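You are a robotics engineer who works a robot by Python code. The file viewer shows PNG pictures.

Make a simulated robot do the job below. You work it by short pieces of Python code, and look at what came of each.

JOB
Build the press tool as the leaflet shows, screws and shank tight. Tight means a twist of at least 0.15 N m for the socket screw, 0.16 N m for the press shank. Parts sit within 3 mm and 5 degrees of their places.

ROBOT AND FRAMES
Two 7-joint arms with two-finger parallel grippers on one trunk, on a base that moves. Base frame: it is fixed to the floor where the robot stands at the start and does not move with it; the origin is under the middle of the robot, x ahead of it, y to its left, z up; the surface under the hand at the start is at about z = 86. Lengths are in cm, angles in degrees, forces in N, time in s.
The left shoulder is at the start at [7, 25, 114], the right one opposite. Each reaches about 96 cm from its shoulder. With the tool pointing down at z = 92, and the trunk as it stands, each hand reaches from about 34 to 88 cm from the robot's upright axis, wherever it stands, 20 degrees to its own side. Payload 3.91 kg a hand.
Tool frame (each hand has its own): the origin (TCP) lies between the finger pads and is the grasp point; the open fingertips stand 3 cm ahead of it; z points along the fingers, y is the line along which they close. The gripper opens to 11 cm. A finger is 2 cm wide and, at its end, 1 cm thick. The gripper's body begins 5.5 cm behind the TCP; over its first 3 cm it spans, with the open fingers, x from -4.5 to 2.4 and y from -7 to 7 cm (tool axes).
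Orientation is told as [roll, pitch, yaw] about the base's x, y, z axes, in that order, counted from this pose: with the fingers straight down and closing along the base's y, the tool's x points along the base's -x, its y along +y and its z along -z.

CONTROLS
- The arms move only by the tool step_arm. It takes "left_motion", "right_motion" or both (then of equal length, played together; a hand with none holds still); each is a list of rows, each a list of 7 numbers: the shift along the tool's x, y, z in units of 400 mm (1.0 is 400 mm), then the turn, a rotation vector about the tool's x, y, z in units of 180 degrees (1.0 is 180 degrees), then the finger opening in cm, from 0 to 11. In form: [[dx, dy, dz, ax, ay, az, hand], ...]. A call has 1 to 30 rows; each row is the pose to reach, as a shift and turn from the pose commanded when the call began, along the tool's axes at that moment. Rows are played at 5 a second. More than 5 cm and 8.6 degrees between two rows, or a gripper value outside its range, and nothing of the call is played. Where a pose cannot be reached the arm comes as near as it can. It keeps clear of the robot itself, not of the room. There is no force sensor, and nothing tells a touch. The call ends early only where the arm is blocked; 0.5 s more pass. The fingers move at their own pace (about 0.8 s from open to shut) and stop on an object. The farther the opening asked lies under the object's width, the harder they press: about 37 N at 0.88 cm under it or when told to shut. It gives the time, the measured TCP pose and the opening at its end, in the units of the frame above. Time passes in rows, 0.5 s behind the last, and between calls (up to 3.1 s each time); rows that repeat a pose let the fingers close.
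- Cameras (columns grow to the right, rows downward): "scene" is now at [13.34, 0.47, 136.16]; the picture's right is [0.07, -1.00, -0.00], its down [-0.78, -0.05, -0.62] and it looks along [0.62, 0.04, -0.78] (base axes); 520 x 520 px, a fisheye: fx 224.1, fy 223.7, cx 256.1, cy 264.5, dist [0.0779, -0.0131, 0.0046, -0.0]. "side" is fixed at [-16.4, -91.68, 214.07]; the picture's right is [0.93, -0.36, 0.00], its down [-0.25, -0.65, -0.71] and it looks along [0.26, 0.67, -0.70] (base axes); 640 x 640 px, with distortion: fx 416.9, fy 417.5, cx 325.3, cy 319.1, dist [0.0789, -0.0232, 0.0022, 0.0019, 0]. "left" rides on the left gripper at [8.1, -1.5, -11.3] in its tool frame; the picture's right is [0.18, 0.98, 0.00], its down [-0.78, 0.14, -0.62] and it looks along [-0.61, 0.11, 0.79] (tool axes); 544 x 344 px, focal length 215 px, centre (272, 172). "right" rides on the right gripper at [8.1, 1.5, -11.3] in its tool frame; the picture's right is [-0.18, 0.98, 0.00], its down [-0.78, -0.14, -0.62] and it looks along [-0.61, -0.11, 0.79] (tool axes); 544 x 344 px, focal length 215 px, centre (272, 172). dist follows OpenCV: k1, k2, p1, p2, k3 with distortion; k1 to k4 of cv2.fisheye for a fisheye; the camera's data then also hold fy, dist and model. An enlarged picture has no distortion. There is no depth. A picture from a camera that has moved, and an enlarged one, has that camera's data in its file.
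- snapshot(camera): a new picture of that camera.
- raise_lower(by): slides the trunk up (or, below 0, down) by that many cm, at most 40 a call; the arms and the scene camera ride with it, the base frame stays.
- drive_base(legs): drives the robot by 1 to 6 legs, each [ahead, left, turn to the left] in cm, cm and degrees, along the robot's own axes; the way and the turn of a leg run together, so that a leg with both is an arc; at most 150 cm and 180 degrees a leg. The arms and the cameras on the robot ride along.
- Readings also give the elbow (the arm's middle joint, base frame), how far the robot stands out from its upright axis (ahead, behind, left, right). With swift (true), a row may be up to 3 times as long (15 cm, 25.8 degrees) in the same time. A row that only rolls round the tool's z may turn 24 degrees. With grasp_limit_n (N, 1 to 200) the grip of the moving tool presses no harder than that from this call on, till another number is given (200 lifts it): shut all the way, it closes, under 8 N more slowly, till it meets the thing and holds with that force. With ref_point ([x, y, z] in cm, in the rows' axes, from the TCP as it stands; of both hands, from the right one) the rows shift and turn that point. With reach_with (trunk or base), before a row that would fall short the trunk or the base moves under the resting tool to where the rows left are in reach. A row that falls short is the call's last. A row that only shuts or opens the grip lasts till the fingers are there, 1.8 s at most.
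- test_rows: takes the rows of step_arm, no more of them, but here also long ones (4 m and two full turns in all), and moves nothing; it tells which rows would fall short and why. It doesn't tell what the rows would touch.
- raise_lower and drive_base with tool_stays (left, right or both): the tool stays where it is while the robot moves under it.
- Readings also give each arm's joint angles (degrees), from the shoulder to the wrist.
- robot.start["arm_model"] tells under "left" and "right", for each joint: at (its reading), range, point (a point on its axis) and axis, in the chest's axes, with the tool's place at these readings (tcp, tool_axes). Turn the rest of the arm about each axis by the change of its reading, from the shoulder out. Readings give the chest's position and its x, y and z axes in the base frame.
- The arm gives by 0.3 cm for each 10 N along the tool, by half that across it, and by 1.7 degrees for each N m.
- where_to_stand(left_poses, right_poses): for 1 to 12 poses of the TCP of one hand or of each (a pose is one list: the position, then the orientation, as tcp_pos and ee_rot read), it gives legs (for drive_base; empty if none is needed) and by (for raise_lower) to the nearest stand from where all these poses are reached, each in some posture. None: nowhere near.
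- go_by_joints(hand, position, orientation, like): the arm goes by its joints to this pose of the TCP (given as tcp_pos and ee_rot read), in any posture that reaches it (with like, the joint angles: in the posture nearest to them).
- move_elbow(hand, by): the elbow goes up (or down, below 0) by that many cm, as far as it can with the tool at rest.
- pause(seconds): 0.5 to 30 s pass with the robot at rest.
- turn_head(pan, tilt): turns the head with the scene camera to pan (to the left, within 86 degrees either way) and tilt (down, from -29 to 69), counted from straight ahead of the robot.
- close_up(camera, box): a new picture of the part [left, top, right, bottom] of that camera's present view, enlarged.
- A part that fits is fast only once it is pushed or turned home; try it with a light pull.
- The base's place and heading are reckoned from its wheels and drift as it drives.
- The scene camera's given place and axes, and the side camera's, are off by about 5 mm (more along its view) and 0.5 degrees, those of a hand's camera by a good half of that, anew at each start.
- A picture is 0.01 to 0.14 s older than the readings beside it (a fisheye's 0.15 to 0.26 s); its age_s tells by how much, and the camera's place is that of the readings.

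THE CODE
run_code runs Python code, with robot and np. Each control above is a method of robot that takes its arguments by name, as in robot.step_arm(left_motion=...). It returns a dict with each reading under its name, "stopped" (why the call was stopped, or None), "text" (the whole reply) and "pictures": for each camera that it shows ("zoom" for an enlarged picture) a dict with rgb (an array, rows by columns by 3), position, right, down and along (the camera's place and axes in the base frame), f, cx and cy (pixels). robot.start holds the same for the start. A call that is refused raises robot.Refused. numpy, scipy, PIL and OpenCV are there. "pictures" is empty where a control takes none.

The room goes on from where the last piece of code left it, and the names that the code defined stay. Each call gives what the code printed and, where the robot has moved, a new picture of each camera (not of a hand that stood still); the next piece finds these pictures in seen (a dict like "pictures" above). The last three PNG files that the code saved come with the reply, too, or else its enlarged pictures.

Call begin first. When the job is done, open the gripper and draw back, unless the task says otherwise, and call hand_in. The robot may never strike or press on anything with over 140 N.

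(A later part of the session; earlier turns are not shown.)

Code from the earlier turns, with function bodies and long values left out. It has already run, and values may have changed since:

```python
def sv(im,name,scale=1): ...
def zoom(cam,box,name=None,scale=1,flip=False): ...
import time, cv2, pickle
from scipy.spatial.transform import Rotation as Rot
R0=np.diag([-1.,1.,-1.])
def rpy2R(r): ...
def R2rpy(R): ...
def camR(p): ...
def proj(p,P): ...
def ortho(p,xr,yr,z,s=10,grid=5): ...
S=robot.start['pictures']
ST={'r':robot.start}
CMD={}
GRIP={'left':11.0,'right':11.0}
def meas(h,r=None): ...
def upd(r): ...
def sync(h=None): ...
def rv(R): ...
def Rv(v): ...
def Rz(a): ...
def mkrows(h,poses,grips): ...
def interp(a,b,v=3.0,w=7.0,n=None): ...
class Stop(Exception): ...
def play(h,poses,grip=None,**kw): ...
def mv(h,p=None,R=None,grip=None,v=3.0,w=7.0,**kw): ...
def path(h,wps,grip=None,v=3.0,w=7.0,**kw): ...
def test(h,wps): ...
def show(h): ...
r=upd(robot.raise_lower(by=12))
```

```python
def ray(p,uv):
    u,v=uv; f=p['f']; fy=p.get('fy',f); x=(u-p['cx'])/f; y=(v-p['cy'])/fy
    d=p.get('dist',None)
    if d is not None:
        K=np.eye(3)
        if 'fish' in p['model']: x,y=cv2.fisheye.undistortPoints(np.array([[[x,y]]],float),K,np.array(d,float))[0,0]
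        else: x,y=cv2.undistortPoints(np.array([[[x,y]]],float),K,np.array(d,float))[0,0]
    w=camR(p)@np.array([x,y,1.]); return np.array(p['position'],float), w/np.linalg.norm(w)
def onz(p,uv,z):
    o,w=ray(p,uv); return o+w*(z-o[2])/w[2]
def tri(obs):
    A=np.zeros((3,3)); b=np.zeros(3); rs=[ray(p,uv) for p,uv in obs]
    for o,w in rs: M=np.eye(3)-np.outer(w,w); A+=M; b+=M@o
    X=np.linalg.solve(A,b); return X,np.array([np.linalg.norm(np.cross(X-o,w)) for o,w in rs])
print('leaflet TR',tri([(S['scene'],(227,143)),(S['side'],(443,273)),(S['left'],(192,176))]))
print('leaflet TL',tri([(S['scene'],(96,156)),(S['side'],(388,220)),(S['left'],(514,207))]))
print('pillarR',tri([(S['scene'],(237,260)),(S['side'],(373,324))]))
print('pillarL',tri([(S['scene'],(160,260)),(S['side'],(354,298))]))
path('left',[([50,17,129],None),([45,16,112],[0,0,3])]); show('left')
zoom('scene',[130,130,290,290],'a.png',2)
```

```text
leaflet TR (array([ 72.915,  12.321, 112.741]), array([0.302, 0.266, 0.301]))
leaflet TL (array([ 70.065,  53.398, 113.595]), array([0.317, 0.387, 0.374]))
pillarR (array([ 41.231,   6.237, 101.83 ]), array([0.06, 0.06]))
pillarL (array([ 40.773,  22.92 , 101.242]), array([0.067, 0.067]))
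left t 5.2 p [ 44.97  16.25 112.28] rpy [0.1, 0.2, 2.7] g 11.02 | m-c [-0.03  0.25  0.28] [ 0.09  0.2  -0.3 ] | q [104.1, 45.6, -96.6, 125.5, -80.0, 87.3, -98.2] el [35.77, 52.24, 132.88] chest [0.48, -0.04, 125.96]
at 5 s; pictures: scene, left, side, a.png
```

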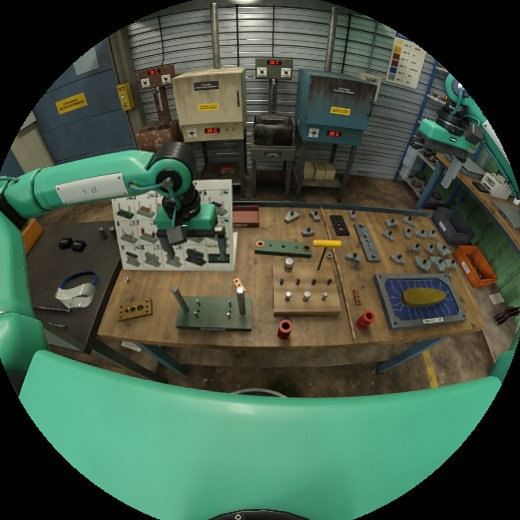

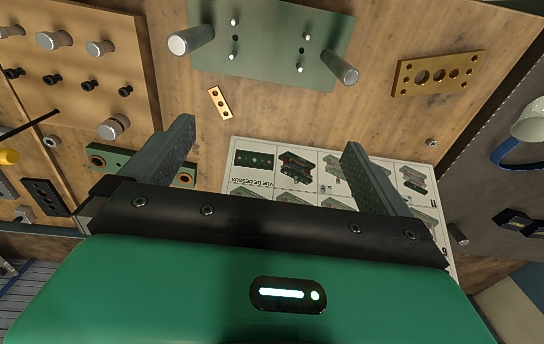

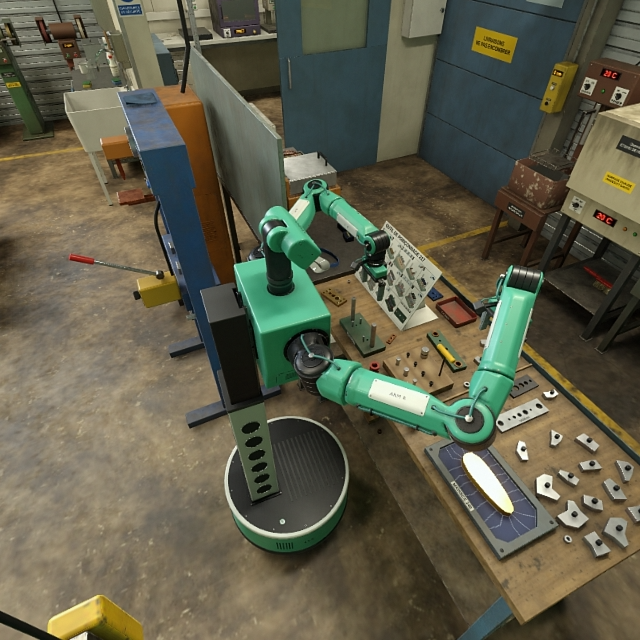

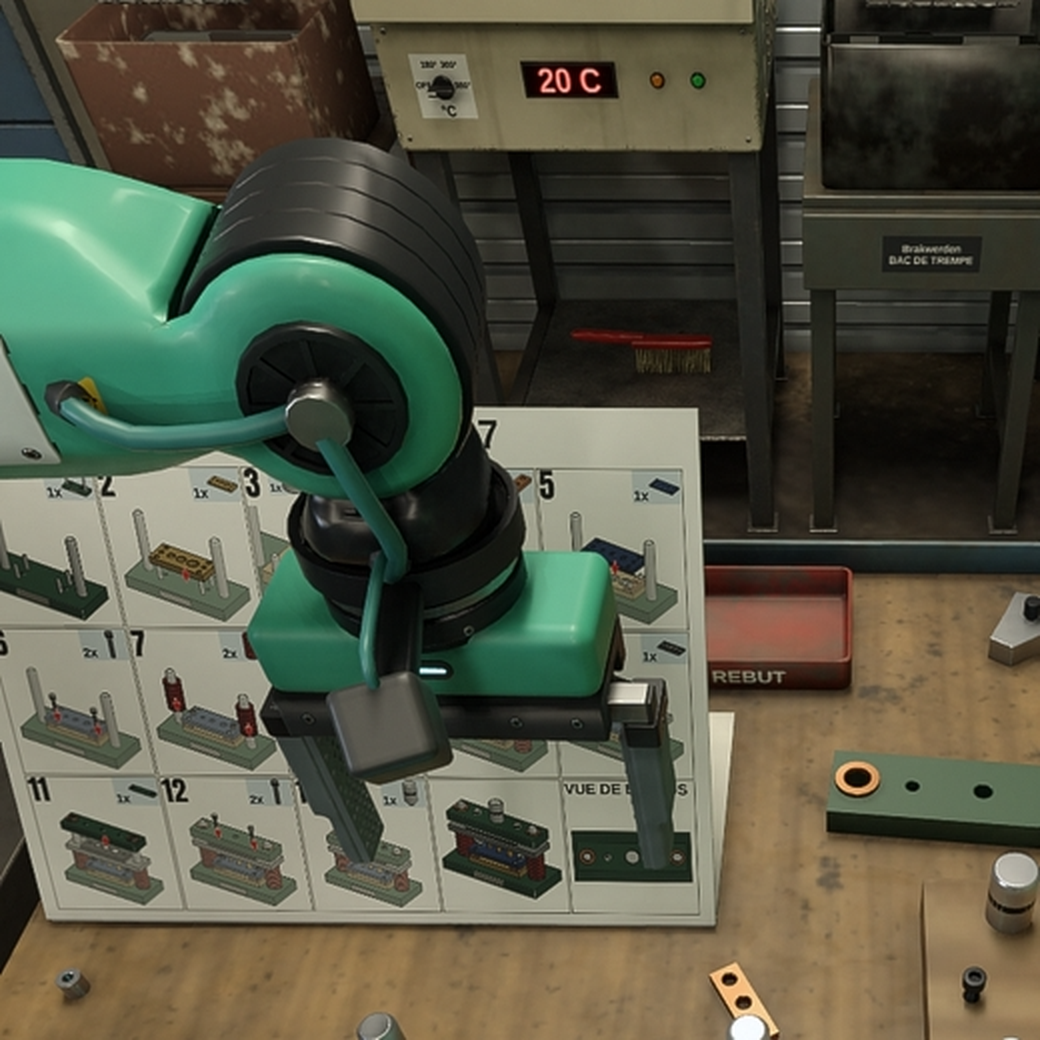

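```python
t=time.time()
for i in range(3):
    mv('left'); show('left')
for d in ([0.1,0,0],[0.1,0,0],[0,0.1,0],[0,0,0.1],[-0.2,-0.1,-0.1],[2,0,0],[-2,0,0],[0,2,0],[0,-2,0],[0,0,2],[0,0,-2]):
    mv('left',CMD['left'][0]+d); show('left')
print(time.time()-t)
r=robot.snapshot(camera='left'); print(r.keys(), r['text'])
```

```text
left t 5.4 p [ 44.95  16.25 112.3 ] rpy [0.1, 0.2, 2.7] g 11.02 | m-c [-0.05  0.25  0.3 ] [ 0.09  0.2  -0.3 ] | q [104.1, 45.6, -96.6, 125.5, -80.0, 87.3, -98.2] el [35.77, 52.24, 132.88] chest [0.46, -0.04, 125.96]
left t 5.7 p [ 44.96  16.25 112.3 ] rpy [0.1, 0.2, 2.7] g 11.02 | m-c [-0.04  0.25  0.3 ] [ 0.09  0.2  -0.3 ] | q [104.1, 45.6, -96.6, 125.5, -80.0, 87.3, -98.2] el [35.77, 52.24, 132.88] chest [0.47, -0.04, 125.96]
left t 6.0 p [ 44.96  16.25 112.3 ] rpy [0.1, 0.2, 2.7] g 11.02 | m-c [-0.04  0.25  0.3 ] [ 0.09  0.2  -0.3 ] | q [104.1, 45.6, -96.6, 125.5, -80.0, 87.3, -98.2] el [35.77, 52.24, 132.88] chest [0.47, -0.04, 125.96]
left t 6.5 p [ 44.98  16.21 112.32] rpy [0.1, 0.2, 2.7] g 11.02 | m-c [-0.12  0.21  0.32] [ 0.09  0.2  -0.3 ] | q [104.1, 45.6, -96.5, 125.4, -80.0, 87.3, -98.2] el [35.77, 52.24, 132.88] chest [0.47, -0.04, 125.96]
left t 7.1 p [ 45.2   16.13 112.1 ] rpy [0.1, 0.2, 2.7] g 11.02 | m-c [0.   0.13 0.1 ] [ 0.09  0.2  -0.3 ] | q [104.0, 45.4, -96.5, 125.2, -80.0, 87.3, -98.2] el [35.68, 52.03, 132.82] chest [0.48, -0.04, 125.96]
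left t 7.6 p [ 45.15  16.21 112.23] rpy [0.1, 0.2, 2.7] g 11.02 | m-c [-0.05  0.11  0.23] [ 0.09  0.2  -0.3 ] | q [104.0, 45.6, -96.6, 125.3, -80.1, 87.3, -98.4] el [35.51, 52.06, 132.6] chest [0.47, -0.04, 125.96]
left t 8.0 p [ 45.08  16.26 112.13] rpy [0.1, 0.2, 2.7] g 11.02 | m-c [-0.12  0.16  0.03] [ 0.09  0.2  -0.3 ] | q [104.0, 45.6, -96.5, 125.4, -80.1, 87.3, -98.2] el [35.51, 52.06, 132.6] chest [0.47, -0.04, 125.96]
left t 8.7 p [ 44.77  16.26 112.11] rpy [0.1, 0.2, 2.7] g 11.02 | m-c [-0.23  0.26  0.11] [ 0.09  0.2  -0.3 ] | q [103.9, 45.7, -96.5, 125.7, -80.1, 87.3, -98.0] el [35.51, 52.06, 132.6] chest [0.46, -0.03, 125.96]
left t 9.5 p [ 46.75  16.38 112.08] rpy [0.1, 0.2, 2.7] g 11.02 | m-c [-0.25  0.38  0.08] [ 0.09  0.2  -0.3 ] | q [103.3, 45.0, -96.5, 122.5, -80.5, 87.6, -100.5] el [35.89, 51.73, 132.42] chest [0.46, -0.05, 125.96]
left t 10.2 p [ 44.61  16.25 112.18] rpy [0.1, 0.1, 2.7] g 11.02 | m-c [-0.39  0.25  0.18] [ 0.09  0.1  -0.3 ] | q [103.4, 45.7, -96.0, 125.9, -80.5, 87.5, -97.8] el [35.65, 52.12, 132.42] chest [0.48, -0.13, 125.77]
left t 11.0 p [ 44.72  18.26 112.2 ] rpy [0.1, 0.2, 2.8] g 11.02 | m-c [-0.28  0.26  0.2 ] [ 0.09  0.2  -0.2 ] | q [103.4, 49.0, -95.8, 126.6, -80.4, 88.3, -100.3] el [34.11, 53.98, 132.25] chest [0.59, -0.14, 125.8]
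left t 11.7 p [ 44.63  16.04 112.05] rpy [0.2, 0.2, 2.8] g 11.02 | m-c [-0.37  0.04  0.05] [ 0.19  0.21 -0.2 ] | q [103.0, 45.6, -95.4, 126.1, -80.4, 88.0, -97.4] el [35.99, 52.55, 132.58] chest [0.51, -0.19, 125.7]
left t 12.4 p [ 44.75  16.02 114.  ] rpy [0.1, 0.2, 2.8] g 11.02 | m-c [-0.25  0.02  0.  ] [ 0.09  0.2  -0.2 ] | q [104.4, 45.5, -93.8, 125.2, -78.0, 89.6, -97.9] el [35.6, 51.98, 133.16] chest [0.44, 0.01, 125.82]
left t 13.2 p [ 44.65  16.07 112.15] rpy [0.1, 0.2, 2.8] g 11.02 | m-c [-0.35  0.07  0.15] [ 0.09  0.2  -0.2 ] | q [103.6, 45.5, -95.9, 125.9, -80.1, 87.7, -97.5] el [35.77, 51.8, 132.34] chest [0.49, -0.05, 125.78]
12.171292066574097
dict_keys(['stopped', 'text', 'taken', 'pictures']) taken
at 13 s; pictures: scene, left, side
```

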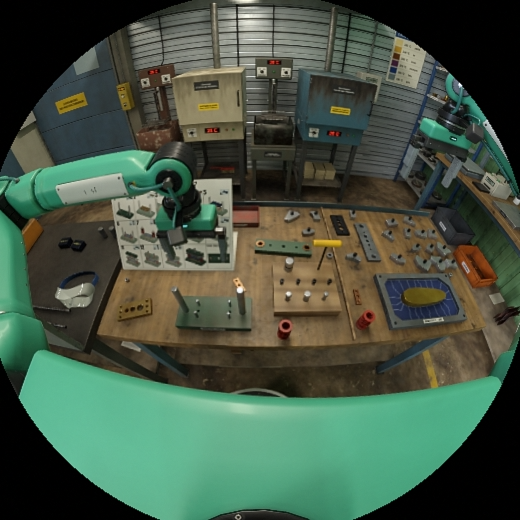

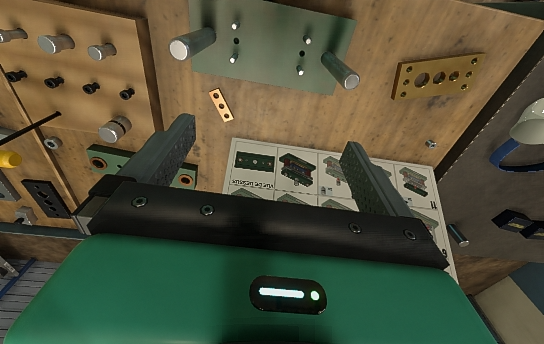

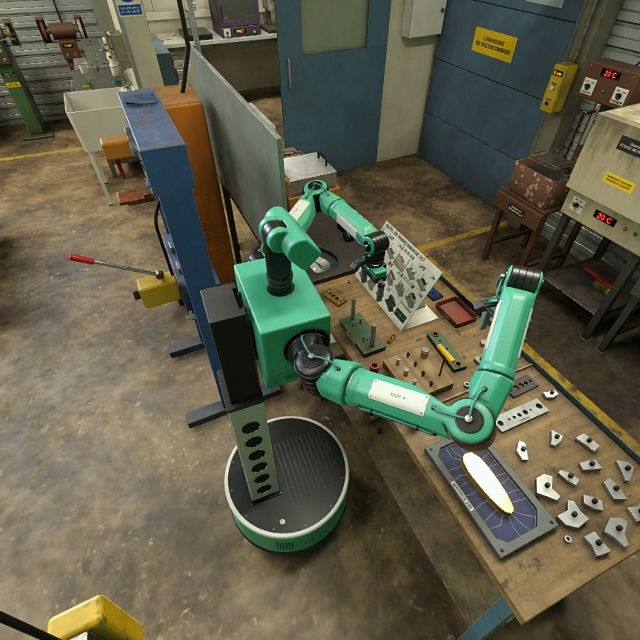

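```python
t=time.time()
P=robot.snapshot(camera='left')['pictures']['left']
print({a:b for a,b in P.items() if a!='rgb'})
for box in ([180,0,361,114],[200,10,291,67],[272,0,362,57],[0,0,100,100]):
    r=robot.close_up(camera='left',box=box); p=r['pictures']['zoom']
    print(r['text'],p['rgb'].shape,{a:b for a,b in p.items() if a!='rgb'})
    if box[0]==180: sv(p['rgb'],'a.png',2)
    if box[0]==200: sv(p['rgb'],'b.png',2)
print(time.time()-t)
```

```text
{'position': array([ 36.69,  14.3 , 123.38]), 'right': array([-0.225,  0.974,  0.004]), 'down': array([0.77 , 0.176, 0.613]), 'along': array([ 0.597,  0.141, -0.79 ]), 'f': 215.4, 'cx': 272.0, 'cy': 172.0, 'age_s': 0.042}
3.01 times; it has an f, cx and cy of its own (344, 544, 3) {'position': array([ 36.69,  14.3 , 123.38]), 'right': array([-0.225,  0.974,  0.004]), 'down': array([0.77 , 0.176, 0.613]), 'along': array([ 0.597,  0.141, -0.79 ]), 'f': 647.4, 'cx': 276.5, 'cy': 517.0, 'age_s': 0.042}
5.98 times; it has an f, cx and cy of its own (344, 544, 3) {'position': array([ 36.69,  14.3 , 123.38]), 'right': array([-0.225,  0.974,  0.004]), 'down': array([0.77 , 0.176, 0.613]), 'along': array([ 0.597,  0.141, -0.79 ]), 'f': 1287.6, 'cx': 430.4, 'cy': 970.1, 'age_s': 0.042}
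6.03 times; it has an f, cx and cy of its own (344, 544, 3) {'position': array([ 36.69,  14.3 , 123.38]), 'right': array([-0.225,  0.974,  0.004]), 'down': array([0.77 , 0.176, 0.613]), 'along': array([ 0.597,  0.141, -0.79 ]), 'f': 1299.9, 'cx': 0.4, 'cy': 1038.0, 'age_s': 0.042}
3.44 times; it has an f, cx and cy of its own (344, 544, 3) {'position': array([ 36.69,  14.3 , 123.38]), 'right': array([-0.225,  0.974,  0.004]), 'down': array([0.77 , 0.176, 0.613]), 'along': array([ 0.597,  0.141, -0.79 ]), 'f': 741.0, 'cx': 935.7, 'cy': 591.7, 'age_s': 0.042}
7.614517450332642
at 13 s; pictures: a.png, b.png
```

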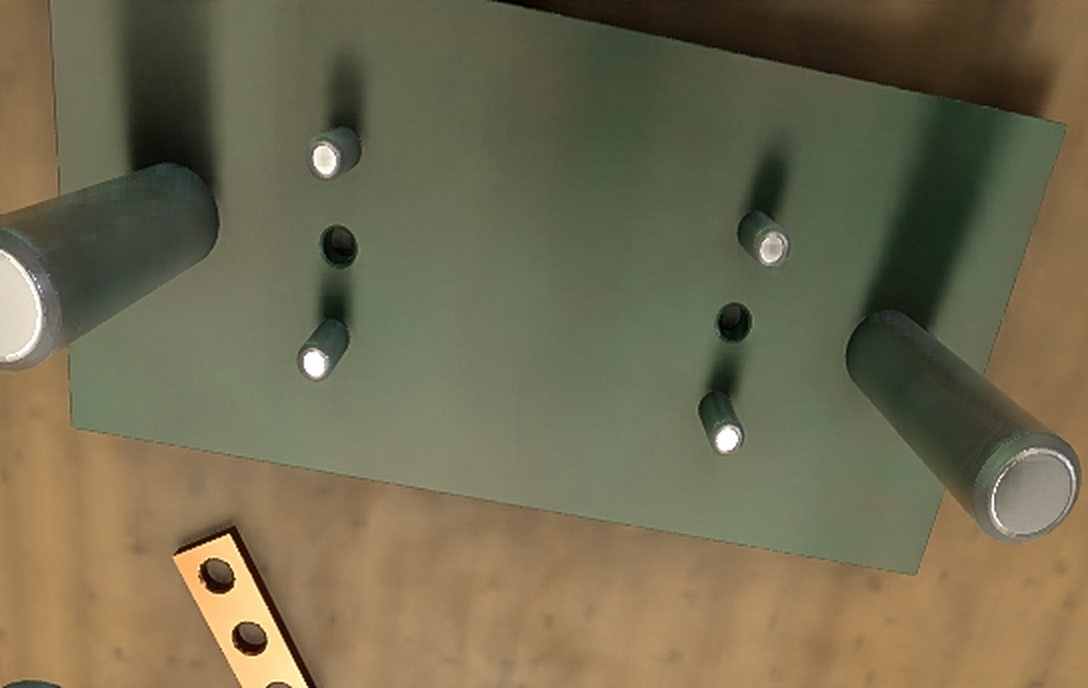

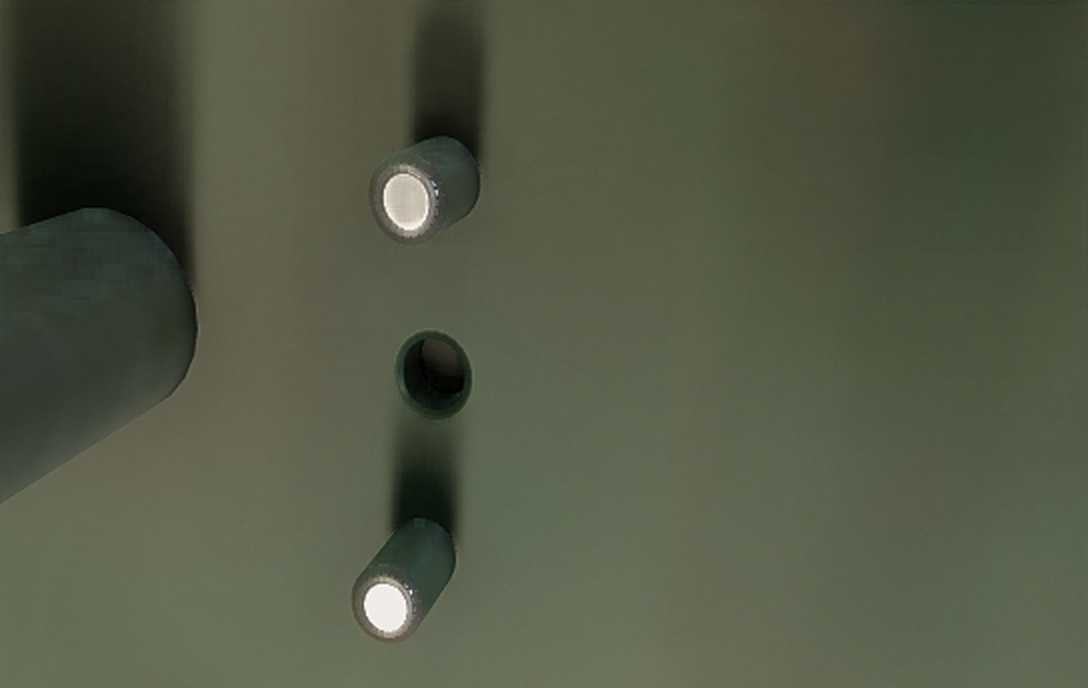

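```python
F0=215.43
def grab(h,box,k=3):
    """stitched enlargement of box (full-picture px) at scale k"""
    W,H=544/k,344/k
    l,t,r_,b=[float(x) for x in box]
    l=max(0,np.floor(l)); t=max(0,np.floor(t)); r_=min(544,np.ceil(r_)); b=min(344,np.ceil(b))
    Wi,Hi=int(W),int(H)
    nx=max(1,int(np.ceil((r_-l-2)/(Wi-2)))); ny=max(1,int(np.ceil((b-t-2)/(Hi-2))))
    xs=np.linspace(l,r_-Wi,nx) if nx>1 else [min(max((l+r_-Wi)/2,0),544-Wi)]
    ys=np.linspace(t,b-Hi,ny) if ny>1 else [min(max((t+b-Hi)/2,0),344-Hi)]
    xs=[int(round(x)) for x in xs]; ys=[int(round(y)) for y in ys]
    l,t,r_,b=xs[0],ys[0],xs[-1]+Wi,ys[-1]+Hi
    cw,ch=int((r_-l)*k),int((b-t)*k)
    can=np.zeros((ch,cw,3),np.float32); wt=np.zeros((ch,cw),np.float32)
    for y in ys:
        for x in xs:
            p=robot.close_up(camera=h,box=[x,y,x+Wi,y+Hi])['pictures']['zoom']
            s=F0*k/p['f']; cx=(272-l)*k; cy=(172-t)*k
            M=np.array([[s,0,(0.5-p['cx'])*s+cx-0.5],[0,s,(0.5-p['cy'])*s+cy-0.5]])
            hh,ww=p['rgb'].shape[:2]
            w=np.minimum.outer(np.minimum(np.arange(hh)+1,np.arange(hh)[::-1]+1),np.minimum(np.arange(ww)+1,np.arange(ww)[::-1]+1)).astype(np.float32)**3
            w=cv2.warpAffine(w,M,(cw,ch),flags=cv2.INTER_LINEAR)
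            can+=cv2.warpAffine(p['rgb'].astype(np.float32),M,(cw,ch),flags=cv2.INTER_CUBIC,borderMode=cv2.BORDER_REPLICATE)*w[...,None]; wt+=w
    V=dict(p); V.update(rgb=np.clip(can/np.maximum(wt,1e-6)[...,None],0,255).astype(np.uint8),f=F0*k,cx=cx,cy=cy,k=k,h=h,meas=meas(h),cmd=CMD[h],g=ST['r'][h+'_grip_width'],q=ST['r'][h+'_joint angles'])
    V['pos0']=np.array(p['position']); V['R0']=camR(p)
    return V
def TR(yaw,tilt=0,roll=0):
    """tool orientation: yaw about z; tilt>0 turns the camera downward (fingers toward the camera side)"""
    return Rz(yaw)@Rv([0,tilt,0])@Rv([roll,0,0])@R0
for y in (-150,-90,-45,45,70,90,120):
    print(y,end=' '); test('left',[([42,15,112],TR(y))])
```

```text
-150 left hand would fall short: row 1 (row 1: joint 7 at its end (1 is at the shoulder); short by 1.5 cm and 74.0 degrees; another posture of the arm reaches the last pose; with reach_with the robot looks for a place from which the rows are in reach)
-90 left hand would fall short: row 1 (row 1: joint 7 at its end (1 is at the shoulder); short by 0.3 cm and 11.0 degrees; another posture of the arm reaches the last pose; with reach_with the robot looks for a place from which the rows are in reach)
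-45 every row is in reach
45 every row is in reach
70 every row is in reach
90 every row is in reach
120 every row is in reach
at 13 s; pictures: scene, side
```

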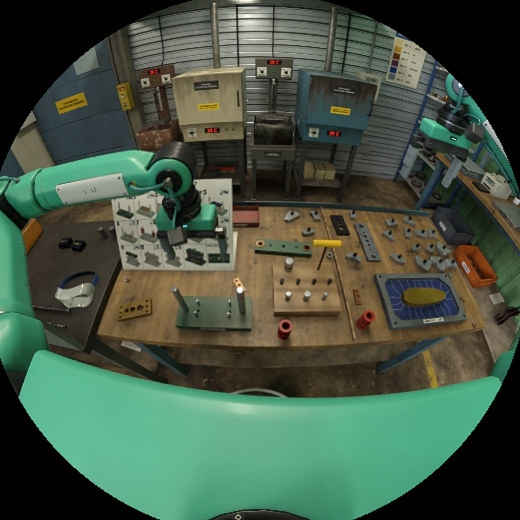

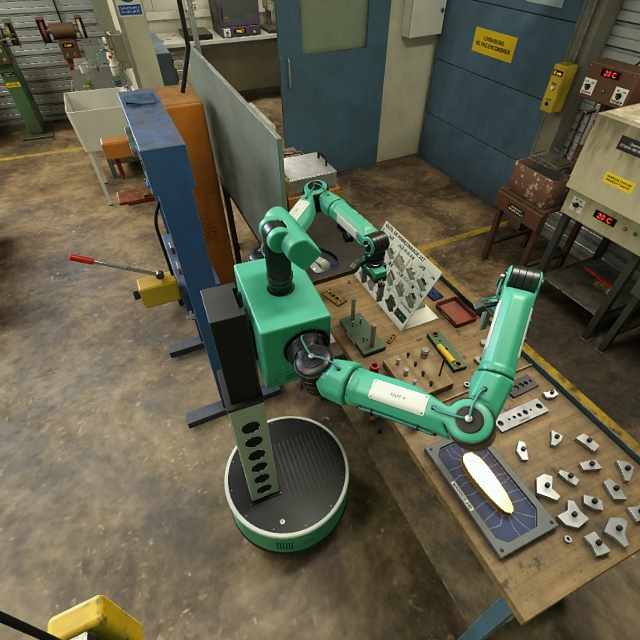

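```python
C0=np.array([41.3,14.8,89.])
def boxof(p,pts,m=6):
    uv=proj(p,pts); return [uv[:,0].min()-m,uv[:,1].min()-m,uv[:,0].max()+m,uv[:,1].max()+m]
bpts=np.array([[x,y,z] for x in(35.5,47.5) for y in (3.5,27) for z in (86,88.3)]+[[41.5,5,102],[41,24.5,102]])
def viewpose(yaw,tilt,roll,D=21,C=C0,off=-0.9):
    R=TR(yaw,tilt,roll); return C+R@np.array([off,0,-D]),R
VL=[]
specs=[(3,0,0),(3,22,0),(3,0,20),(3,0,-20),(-45,0,0),(45,10,0),(93,0,0),(93,20,0),(93,-20,0),(135,0,0),(183,0,0),(183,-15,10)]
for s in specs:
    p,R=viewpose(*s)
    r=robot.test_rows(left_motion=mkrows('left',[(p,R)],[11]))
    if 'every row' not in r['text']: print(s,r['text']); continue
    r=mv('left',p,R); r=upd(robot.pause(seconds=0.5)); show('left')
    P=robot.snapshot(camera='left')['pictures']['left']
    b=boxof(P,bpts); b[3]=min(b[3],200)
    VL.append(grab('left',b,3))
def sheet(ims,name,cols=3,w=600,h=400):
    rows=(len(ims)+cols-1)//cols; o=np.zeros((rows*h,cols*w,3),np.uint8)
    for i,im in enumerate(ims):
        s=min(w/im.shape[1],h/im.shape[0]); a=cv2.resize(im,(int(im.shape[1]*s),int(im.shape[0]*s)),interpolation=cv2.INTER_AREA if s<1 else cv2.INTER_CUBIC)
        o[i//cols*h:i//cols*h+a.shape[0],i%cols*w:i%cols*w+a.shape[1]]=a
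    sv(o,name)
sheet([v['rgb'] for v in VL],'a.png')
```

```text
left t 14.5 p [ 41.87  14.81 110.11] rpy [0.1, 0.2, 2.8] g 11.02 | m-c [-0.329 -0.037  0.11 ] [ 0.09  0.2  -0.2 ] | q [101.8, 44.4, -96.6, 130.3, -82.5, 85.9, -92.1] el [36.26, 51.49, 131.53] chest [0.49, -0.05, 125.78]
left t 16.4 p [ 49.87  15.26 108.3 ] rpy [-0.2, 21.9, 2.7] g 11.02 | m-c [-0.119  0.005  0.166] [-0.18 -0.11 -0.23] | q [95.9, 38.8, -97.2, 104.6, -66.3, 93.3, -112.1] el [39.05, 48.65, 129.07] chest [0.57, -0.24, 125.86]
left t 18.6 p [ 42.55   7.95 108.94] rpy [20.0, 0.0, 3.0] g 11.02 | m-c [-0.025  0.275  0.206] [ 0. -0. -0.] | q [104.0, 21.2, -103.0, 119.3, -79.4, 96.7, -81.5] el [43.88, 37.7, 135.06] chest [0.44, -0.1, 126.15]
STOPPED: stopped in row 6 (left hand): the arm was blocked; the commanded pose is now the measured one
clock: 20.2
left_tcp_pos: [41.79, 17.94, 108.68]
left_ee_rot: [-9.4, 0.0, 2.1]
left_grip_width: 11.02
left_joint angles: [98.2, 55.8, -96.3, 133.3, -84.7, 77.8, -100.8]
left_elbow: [31.36, 56.95, 129.45]
right_tcp_pos: [56.94, -34.98, 129.49]
right_ee_rot: [0.1, 0.3, 0.0]
right_grip_width: 10.98
right_joint angles: [104.1, 54.2, -75.3, 94.8, -78.7, 115.0, -135.8]
right_elbow: [31.28, -56.27, 132.77]
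left joints allow a turn about the tool's z of: [70.0, -270.0]
trunk travel left (down, up): [-69.7, 24.3]
robot x, y, heading: [0.14, -0.01, -0.1]
stands out: [62.8, 29.0, 63.8, 64.5]
chest position: [0.64, -0.33, 126.24]
chest axes: [[1.0, -0.0011, -0.0049], [0.0011, 1.0, 0.002], [0.0049, -0.002, 1.0]]
head pan, tilt: [4.0, 51.4]
stopped in row 6 (left hand): the arm was blocked; the commanded pose is now the measured one
Traceback (most recent call last):
  File "code11", line 14, in <module>
    r=mv('left',p,R); r=upd(robot.pause(seconds=0.5)); show('left')
  File "code6", line 39, in mv
    return play(h,interp(CMD[h],(p,R),v,w),grip,**kw)
  File "code6", line 33, in play
    print(r['text']); sync(h); raise Stop(r['stopped'])
                               ^^^^^^^^^^^^^^^^^^^^^^^^
Stop: stopped in row 6 (left hand): the arm was blocked; the commanded pose is now the measured one
at 20 s; pictures: scene, left, side, 070_zoom.png, 071_zoom.png, 072_zoom.png
```

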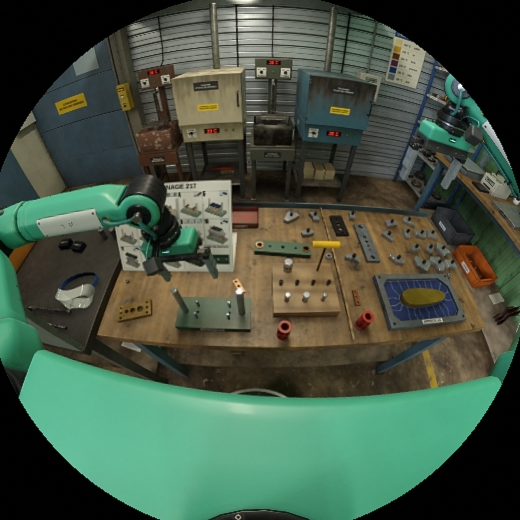

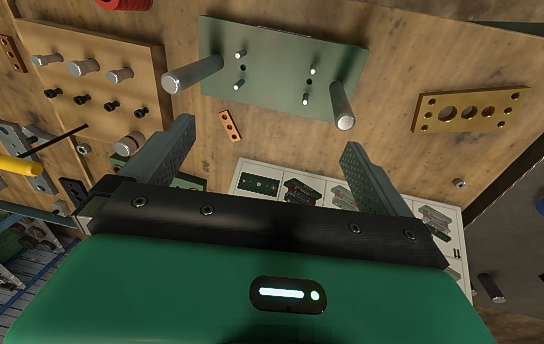

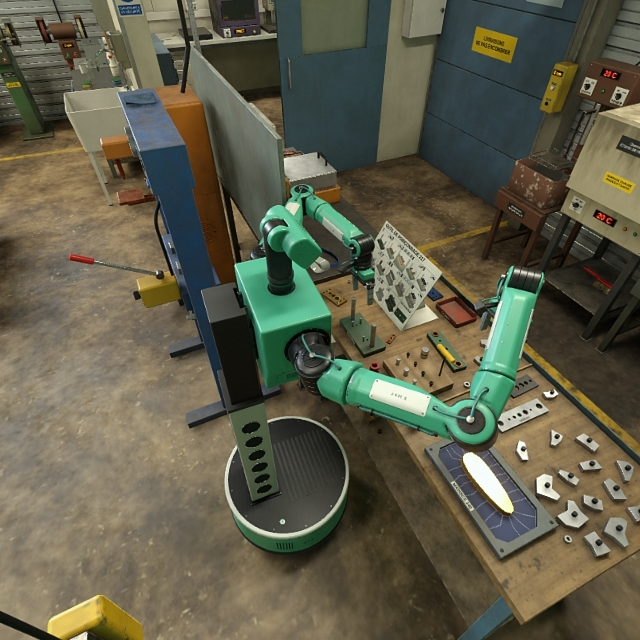

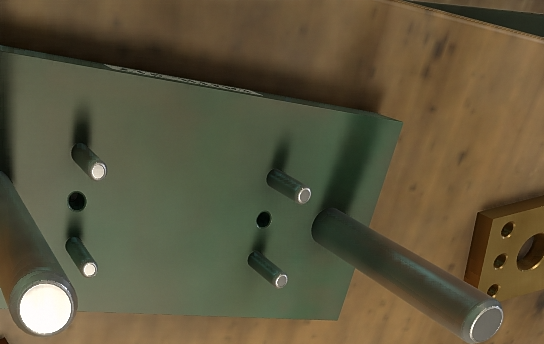

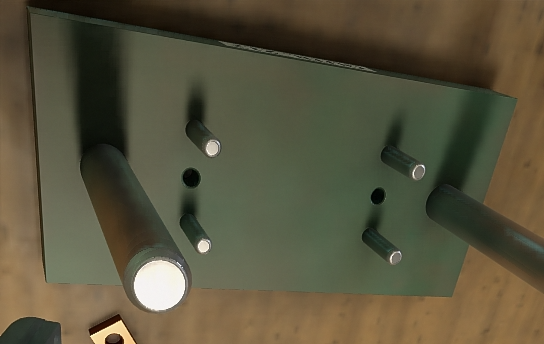

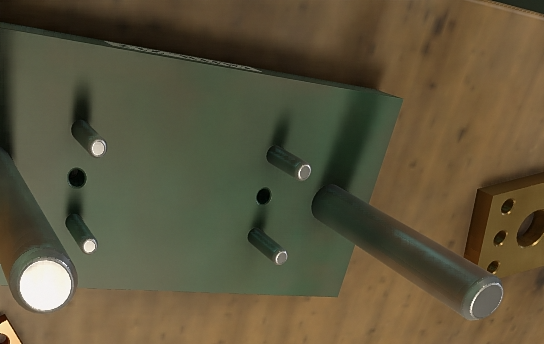

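```python
sync()
r=upd(robot.turn_head(pan=70,tilt=20)); print(r['text'])
HP=robot.snapshot(camera='scene')['pictures']['scene']
sv(HP['rgb'],'a.png',2)
zoom('side',[170,30,400,330],'b.png',1.6)
```

```text
clock: 22.0
left_tcp_pos: [41.78, 17.94, 108.71]
left_ee_rot: [-9.4, 0.0, 2.1]
left_grip_width: 11.02
left_joint angles: [98.2, 55.8, -96.2, 133.3, -84.7, 77.9, -100.8]
left_elbow: [31.36, 56.95, 129.45]
right_tcp_pos: [56.9, -34.98, 129.51]
right_ee_rot: [0.1, 0.2, -0.1]
right_grip_width: 10.98
right_joint angles: [104.1, 54.2, -75.3, 94.8, -78.7, 115.0, -135.8]
right_elbow: [31.31, -56.33, 132.86]
trunk travel left (down, up): [-69.7, 24.3]
robot x, y, heading: [0.14, -0.01, -0.1]
stands out: [62.8, 29.0, 63.8, 64.5]
chest position: [0.62, -0.31, 126.23]
chest axes: [[1.0, -0.0012, -0.0047], [0.0013, 1.0, 0.0019], [0.0047, -0.0019, 1.0]]
head pan, tilt: [70.0, 20.0]
at 22 s; pictures: scene, side, a.png, b.png
```

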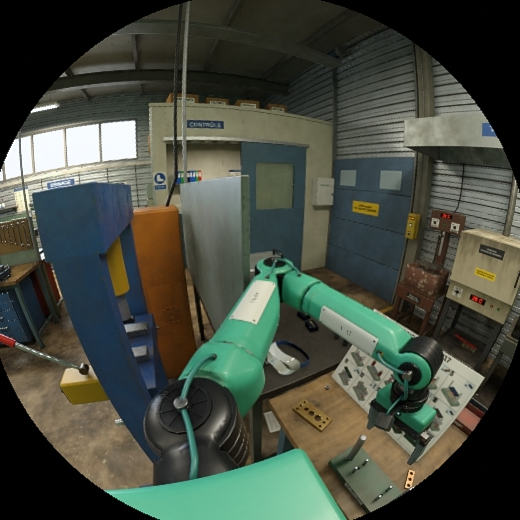

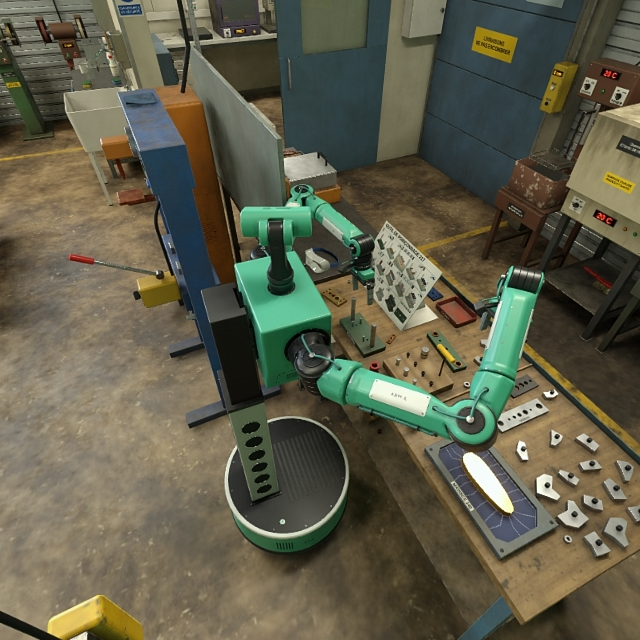

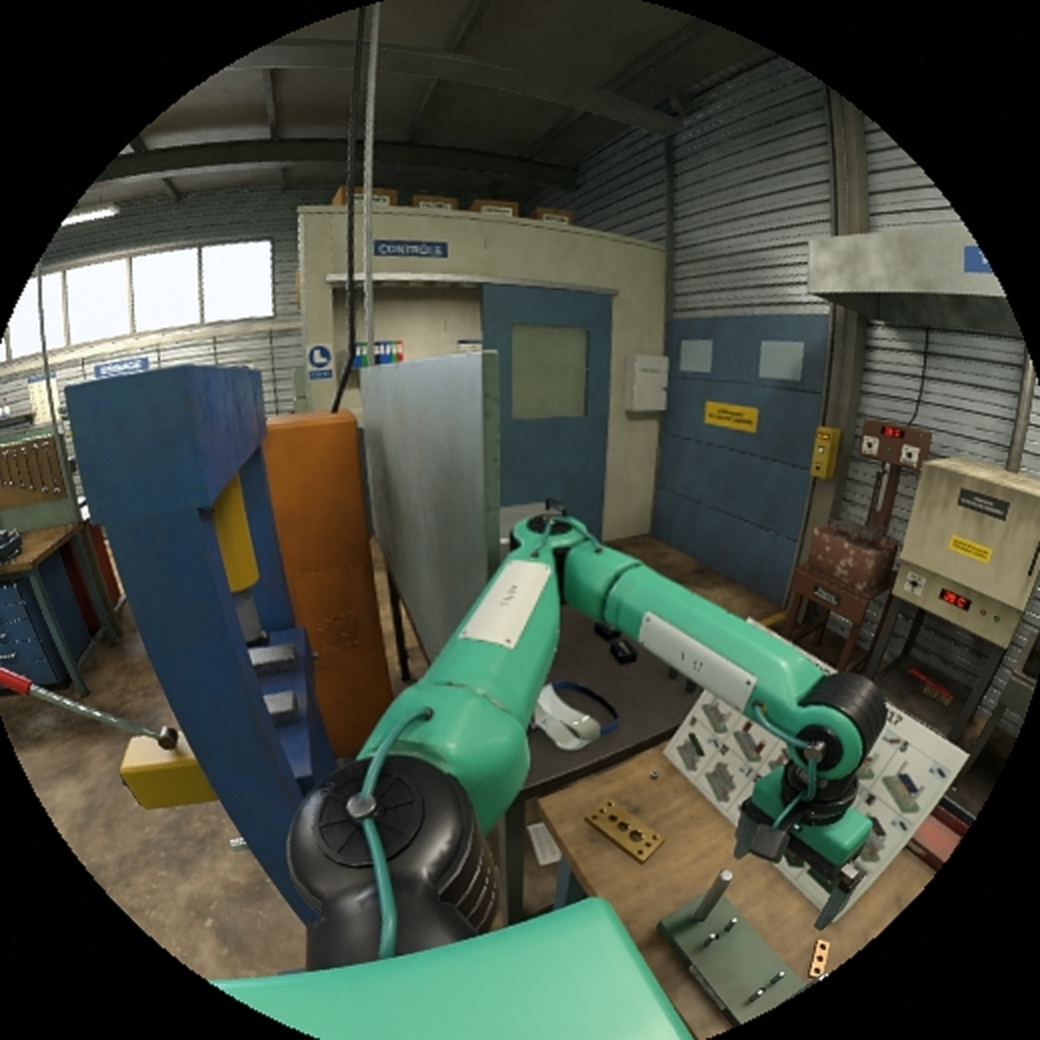

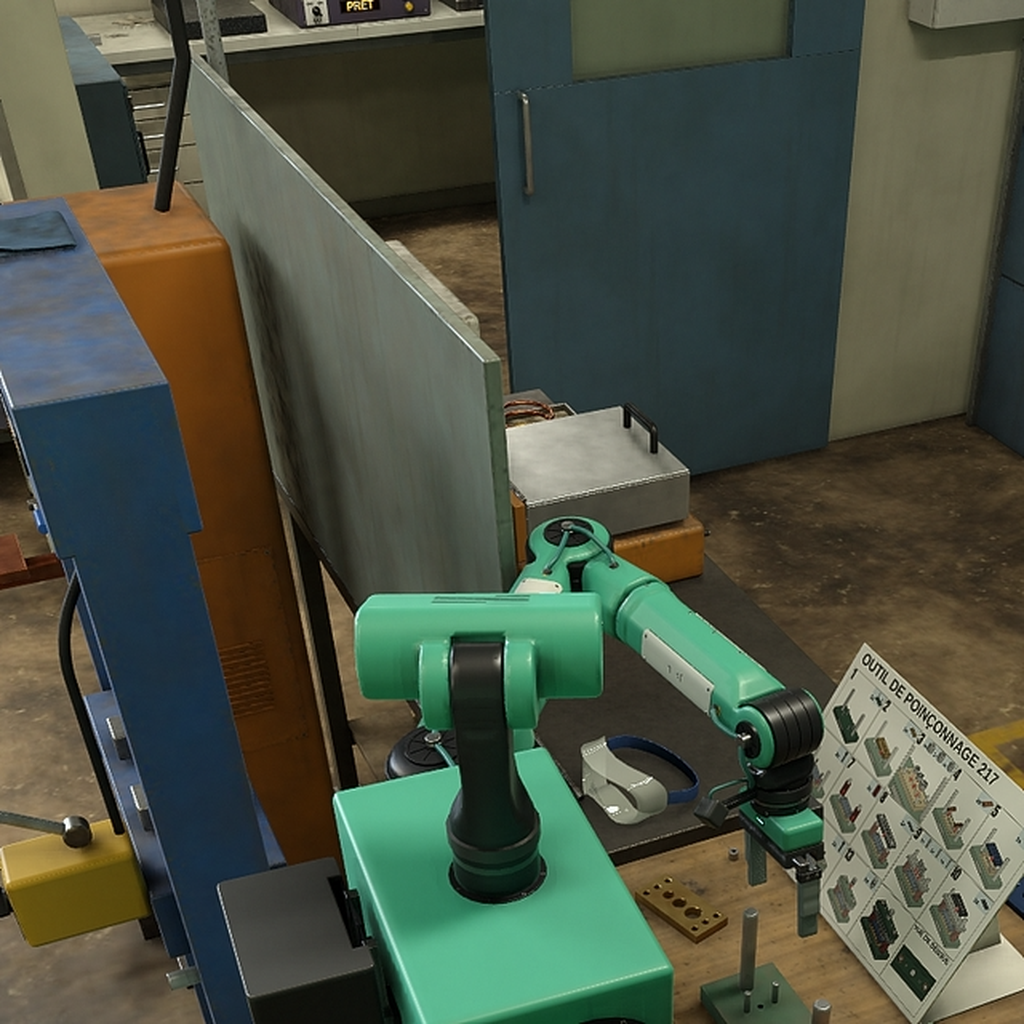

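```python
PS=robot.close_up(camera='side',box=[170,30,400,330])['pictures']['zoom']
print(tri([(HP,(481/2,352/2)),(PS,(484/1.6,362/1.6))]))
print(tri([(HP,(497/2,351/2)),(PS,(499/1.6,360/1.6))]))
print('far top',tri([(HP,(362/2,369/2)),(PS,(189/1.6,60/1.6))]))
print('press',tri([(HP,(193/2,365/2)),(PS,(168/1.6,383/1.6))]))
print('press',tri([(HP,(66/2,385/2)),(PS,(15/1.6,409/1.6))]))
```

```text
(array([ 22.508,  55.002, 155.384]), array([0.042, 0.042]))
(array([ 24.07 ,  54.654, 155.481]), array([0.108, 0.108]))
far top (array([ 13.695, 189.598, 156.109]), array([0.526, 0.526]))
press (array([ -8.053,  60.095, 156.122]), array([0.375, 0.375]))
press (array([-22.62 ,  58.647, 156.296]), array([0.282, 0.282]))
at 22 s; pictures: 080_zoom.png
```

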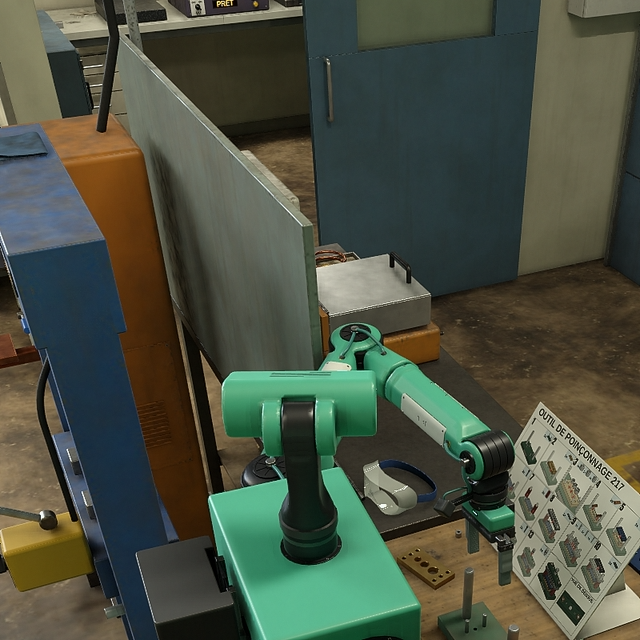

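```python
mv('left',[45,13,114],TR(3),v=1.5,w=4); show('left')
r=upd(robot.drive_base(legs=[[0,-24,0]],tool_stays='left')); print(r['text'])
r=upd(robot.turn_head(pan=25,tilt=52)); sync()
```

```text
left t 24.3 p [ 45.15  13.12 114.28] rpy [-0.5, -0.1, 3.1] g 11.02 | m-c [0.15 0.12 0.28] [-0.49 -0.13  0.1 ] | q [104.2, 41.0, -93.7, 123.7, -78.3, 88.3, -94.6] el [37.69, 49.8, 134.08] chest [0.43, -0.11, 126.15]
clock: 29.6
left_tcp_pos: [44.92, 13.13, 114.18]
left_ee_rot: [-0.4, -0.2, 3.3]
left_grip_width: 11.02
left_joint angles: [103.6, 75.8, -93.9, 123.3, -82.1, 95.4, -129.0]
left_elbow: [18.21, 38.96, 129.56]
right_tcp_pos: [56.91, -58.62, 129.59]
right_ee_rot: [0.0, 0.2, 0.1]
right_grip_width: 10.98
right_joint angles: [103.9, 54.4, -75.7, 95.0, -78.9, 114.4, -135.9]
right_elbow: [31.16, -80.6, 133.18]
trunk travel left (down, up): [-70.2, 23.8]
robot x, y, heading: [-0.21, -24.48, 0.1]
stands out: [62.7, 29.0, 70.8, 64.2]
chest position: [0.35, -24.19, 126.65]
chest axes: [[1.0, 0.0024, -0.0032], [-0.0024, 1.0, -0.0005], [0.0032, 0.0005, 1.0]]
head pan, tilt: [70.0, 20.0]
at 31 s; pictures: scene, right, left, side
```

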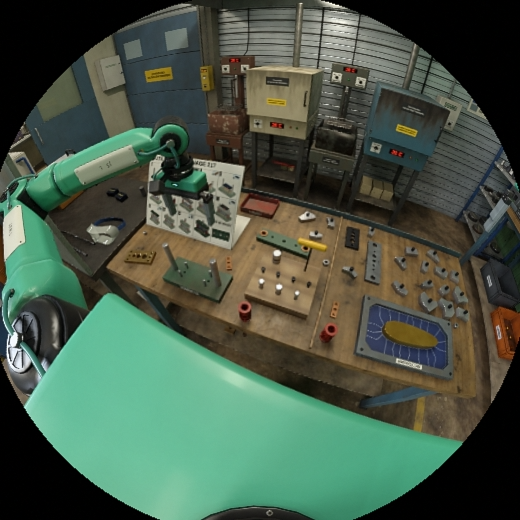

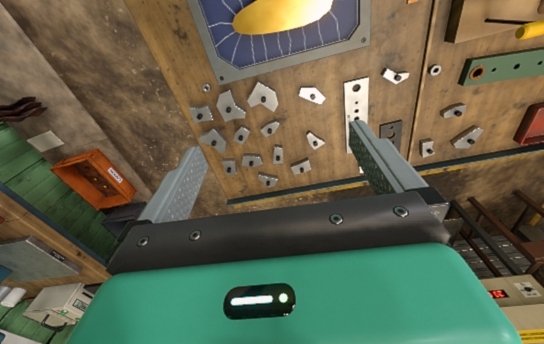

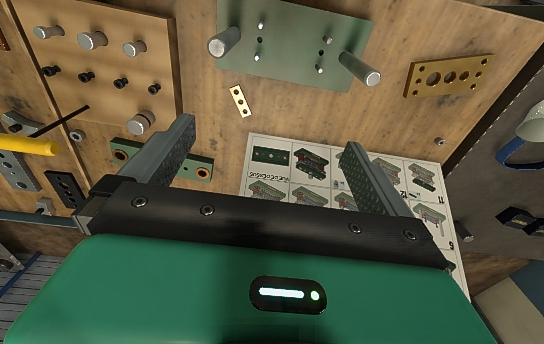

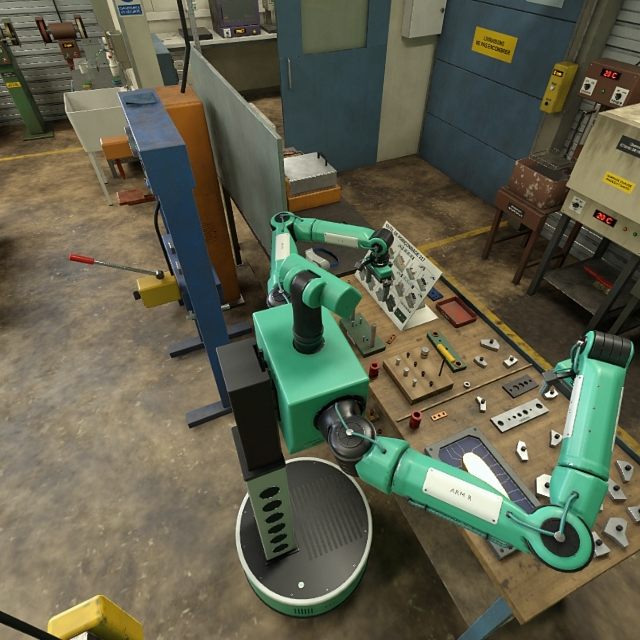

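```python
VL_old=VL; VL=[]
def takeviews(h,specs,out,C=C0,pts=bpts,k=3):
    for s in specs:
        p,R=viewpose(*s,C=C)
        r=robot.test_rows(**{h+'_motion':mkrows(h,interp(CMD[h],(p,R),10,20),[11]*30)})
        if 'every row' not in r['text']: print(s,r['text']); continue
        r=mv(h,p,R,v=2,w=5); r=upd(robot.pause(seconds=0.5)); show(h)
        P=robot.snapshot(camera=h)['pictures'][h]
        b=boxof(P,pts); b[3]=min(b[3],200)
        out.append(grab(h,b,k))
takeviews('left',[(3,0,0),(3,20,0),(3,0,20),(-30,-15,0),(45,10,0),(93,0,0),(93,20,0),(93,-20,0),(135,0,0),(183,0,0),(183,15,10)],VL)
sheet([v['rgb'] for v in VL],'a.png')
```

```text
left t 33.4 p [ 42.21  14.94 109.99] rpy [0.1, 0.1, 3.4] g 11.02 | m-c [ 0.011  0.093 -0.01 ] [0.09 0.11 0.4 ] | q [99.4, 81.2, -95.7, 127.4, -86.8, 92.0, -130.7] el [14.76, 39.98, 127.93] chest [0.34, -24.2, 126.65]
left t 35.2 p [ 49.45  14.96 108.31] rpy [-0.3, 20.1, 3.1] g 11.02 | m-c [ 0.133 -0.26  -0.116] [-0.29  0.08  0.2 ] | q [97.4, 65.6, -99.5, 103.8, -74.4, 101.5, -138.3] el [24.88, 36.4, 128.6] chest [0.47, -24.33, 126.5]
left t 37.5 p [ 42.49   7.51 108.77] rpy [20.1, -0.1, 2.9] g 11.02 | m-c [-0.085 -0.165  0.036] [ 0.11 -0.09 -0.1 ] | q [100.2, 61.0, -101.0, 131.1, -94.0, 104.3, -108.2] el [27.66, 34.79, 129.8] chest [0.42, -24.36, 126.51]
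left t 40.3 p [ 37.3   17.09 109.58] rpy [-0.2, -15.0, -29.9] g 11.02 | m-c [-0.046  0.007  0.063] [-0.17  0.1   0.05] | q [100.0, 99.4, -96.0, 137.2, -90.3, 78.9, -172.0] el [2.06, 40.31, 125.63] chest [0.34, -24.22, 126.57]
left t 44.7 p [ 44.47  17.89 109.68] rpy [0.1, 10.1, 44.9] g 11.02 | m-c [-0.035 -0.115  0.155] [-0.    0.14 -0.12] | q [96.1, 80.9, -94.1, 116.2, -78.4, 92.9, -99.6] el [14.97, 39.59, 127.78] chest [0.34, -24.25, 126.93]
left t 47.6 p [ 41.17  15.6  110.18] rpy [0.3, 0.0, 92.9] g 11.02 | m-c [-0.083 -0.099  0.18 ] [-0.02  0.3  -0.1 ] | q [95.2, 83.5, -91.4, 128.5, -87.2, 92.6, -42.1] el [13.44, 40.28, 127.54] chest [0.33, -24.26, 126.93]
left t 49.4 p [ 40.83  22.64 108.6 ] rpy [-0.1, 19.7, 92.8] g 11.02 | m-c [-0.05  -0.177  0.174] [ 0.3  -0.08 -0.17] | q [91.7, 95.4, -92.1, 117.0, -72.2, 81.5, -67.1] el [4.94, 40.61, 126.92] chest [0.29, -24.22, 126.93]
left t 51.9 p [ 41.73   8.33 109.08] rpy [-0.3, -20.0, 93.2] g 11.02 | m-c [ 0.098 -0.142  0.039] [ 0.02 -0.28  0.1 ] | q [94.3, 63.3, -94.8, 132.6, -95.9, 106.9, -18.6] el [26.79, 35.74, 128.42] chest [0.27, -24.32, 127.15]
left t 54.8 p [ 40.71  15.48 110.09] rpy [0.1, 0.0, 135.0] g 11.02 | m-c [0.046 0.044 0.09 ] [-0.07  0.07  0.  ] | q [92.1, 84.0, -88.4, 129.5, -87.5, 92.6, 0.5] el [12.81, 40.5, 127.5] chest [0.25, -24.2, 127.18]
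left t 57.6 p [ 40.52  14.78 110.13] rpy [0.0, -0.2, -177.0] g 11.02 | m-c [0.119 0.027 0.13 ] [-0.01  0.2   0.  ] | q [89.9, 83.4, -86.0, 130.1, -87.4, 92.9, 49.6] el [13.46, 40.08, 127.42] chest [0.26, -24.21, 127.18]
left t 59.5 p [ 34.98  18.   109.12] rpy [10.0, 15.2, -176.8] g 11.02 | m-c [ 0.084 -0.116  0.377] [ 0.01 -0.2   0.2 ] | q [90.0, 106.1, -87.6, 139.5, -89.0, 73.4, 35.1] el [-2.39, 39.86, 126.45] chest [0.25, -24.21, 126.13]
Traceback (most recent call last):
  File "code15", line 13, in <module>
    sheet([v['rgb'] for v in VL],'a.png')
    ^^^^^
NameError: name 'sheet' is not defined
at 59 s; pictures: scene, left, side, 162_zoom.png, 163_zoom.png, 164_zoom.png
```

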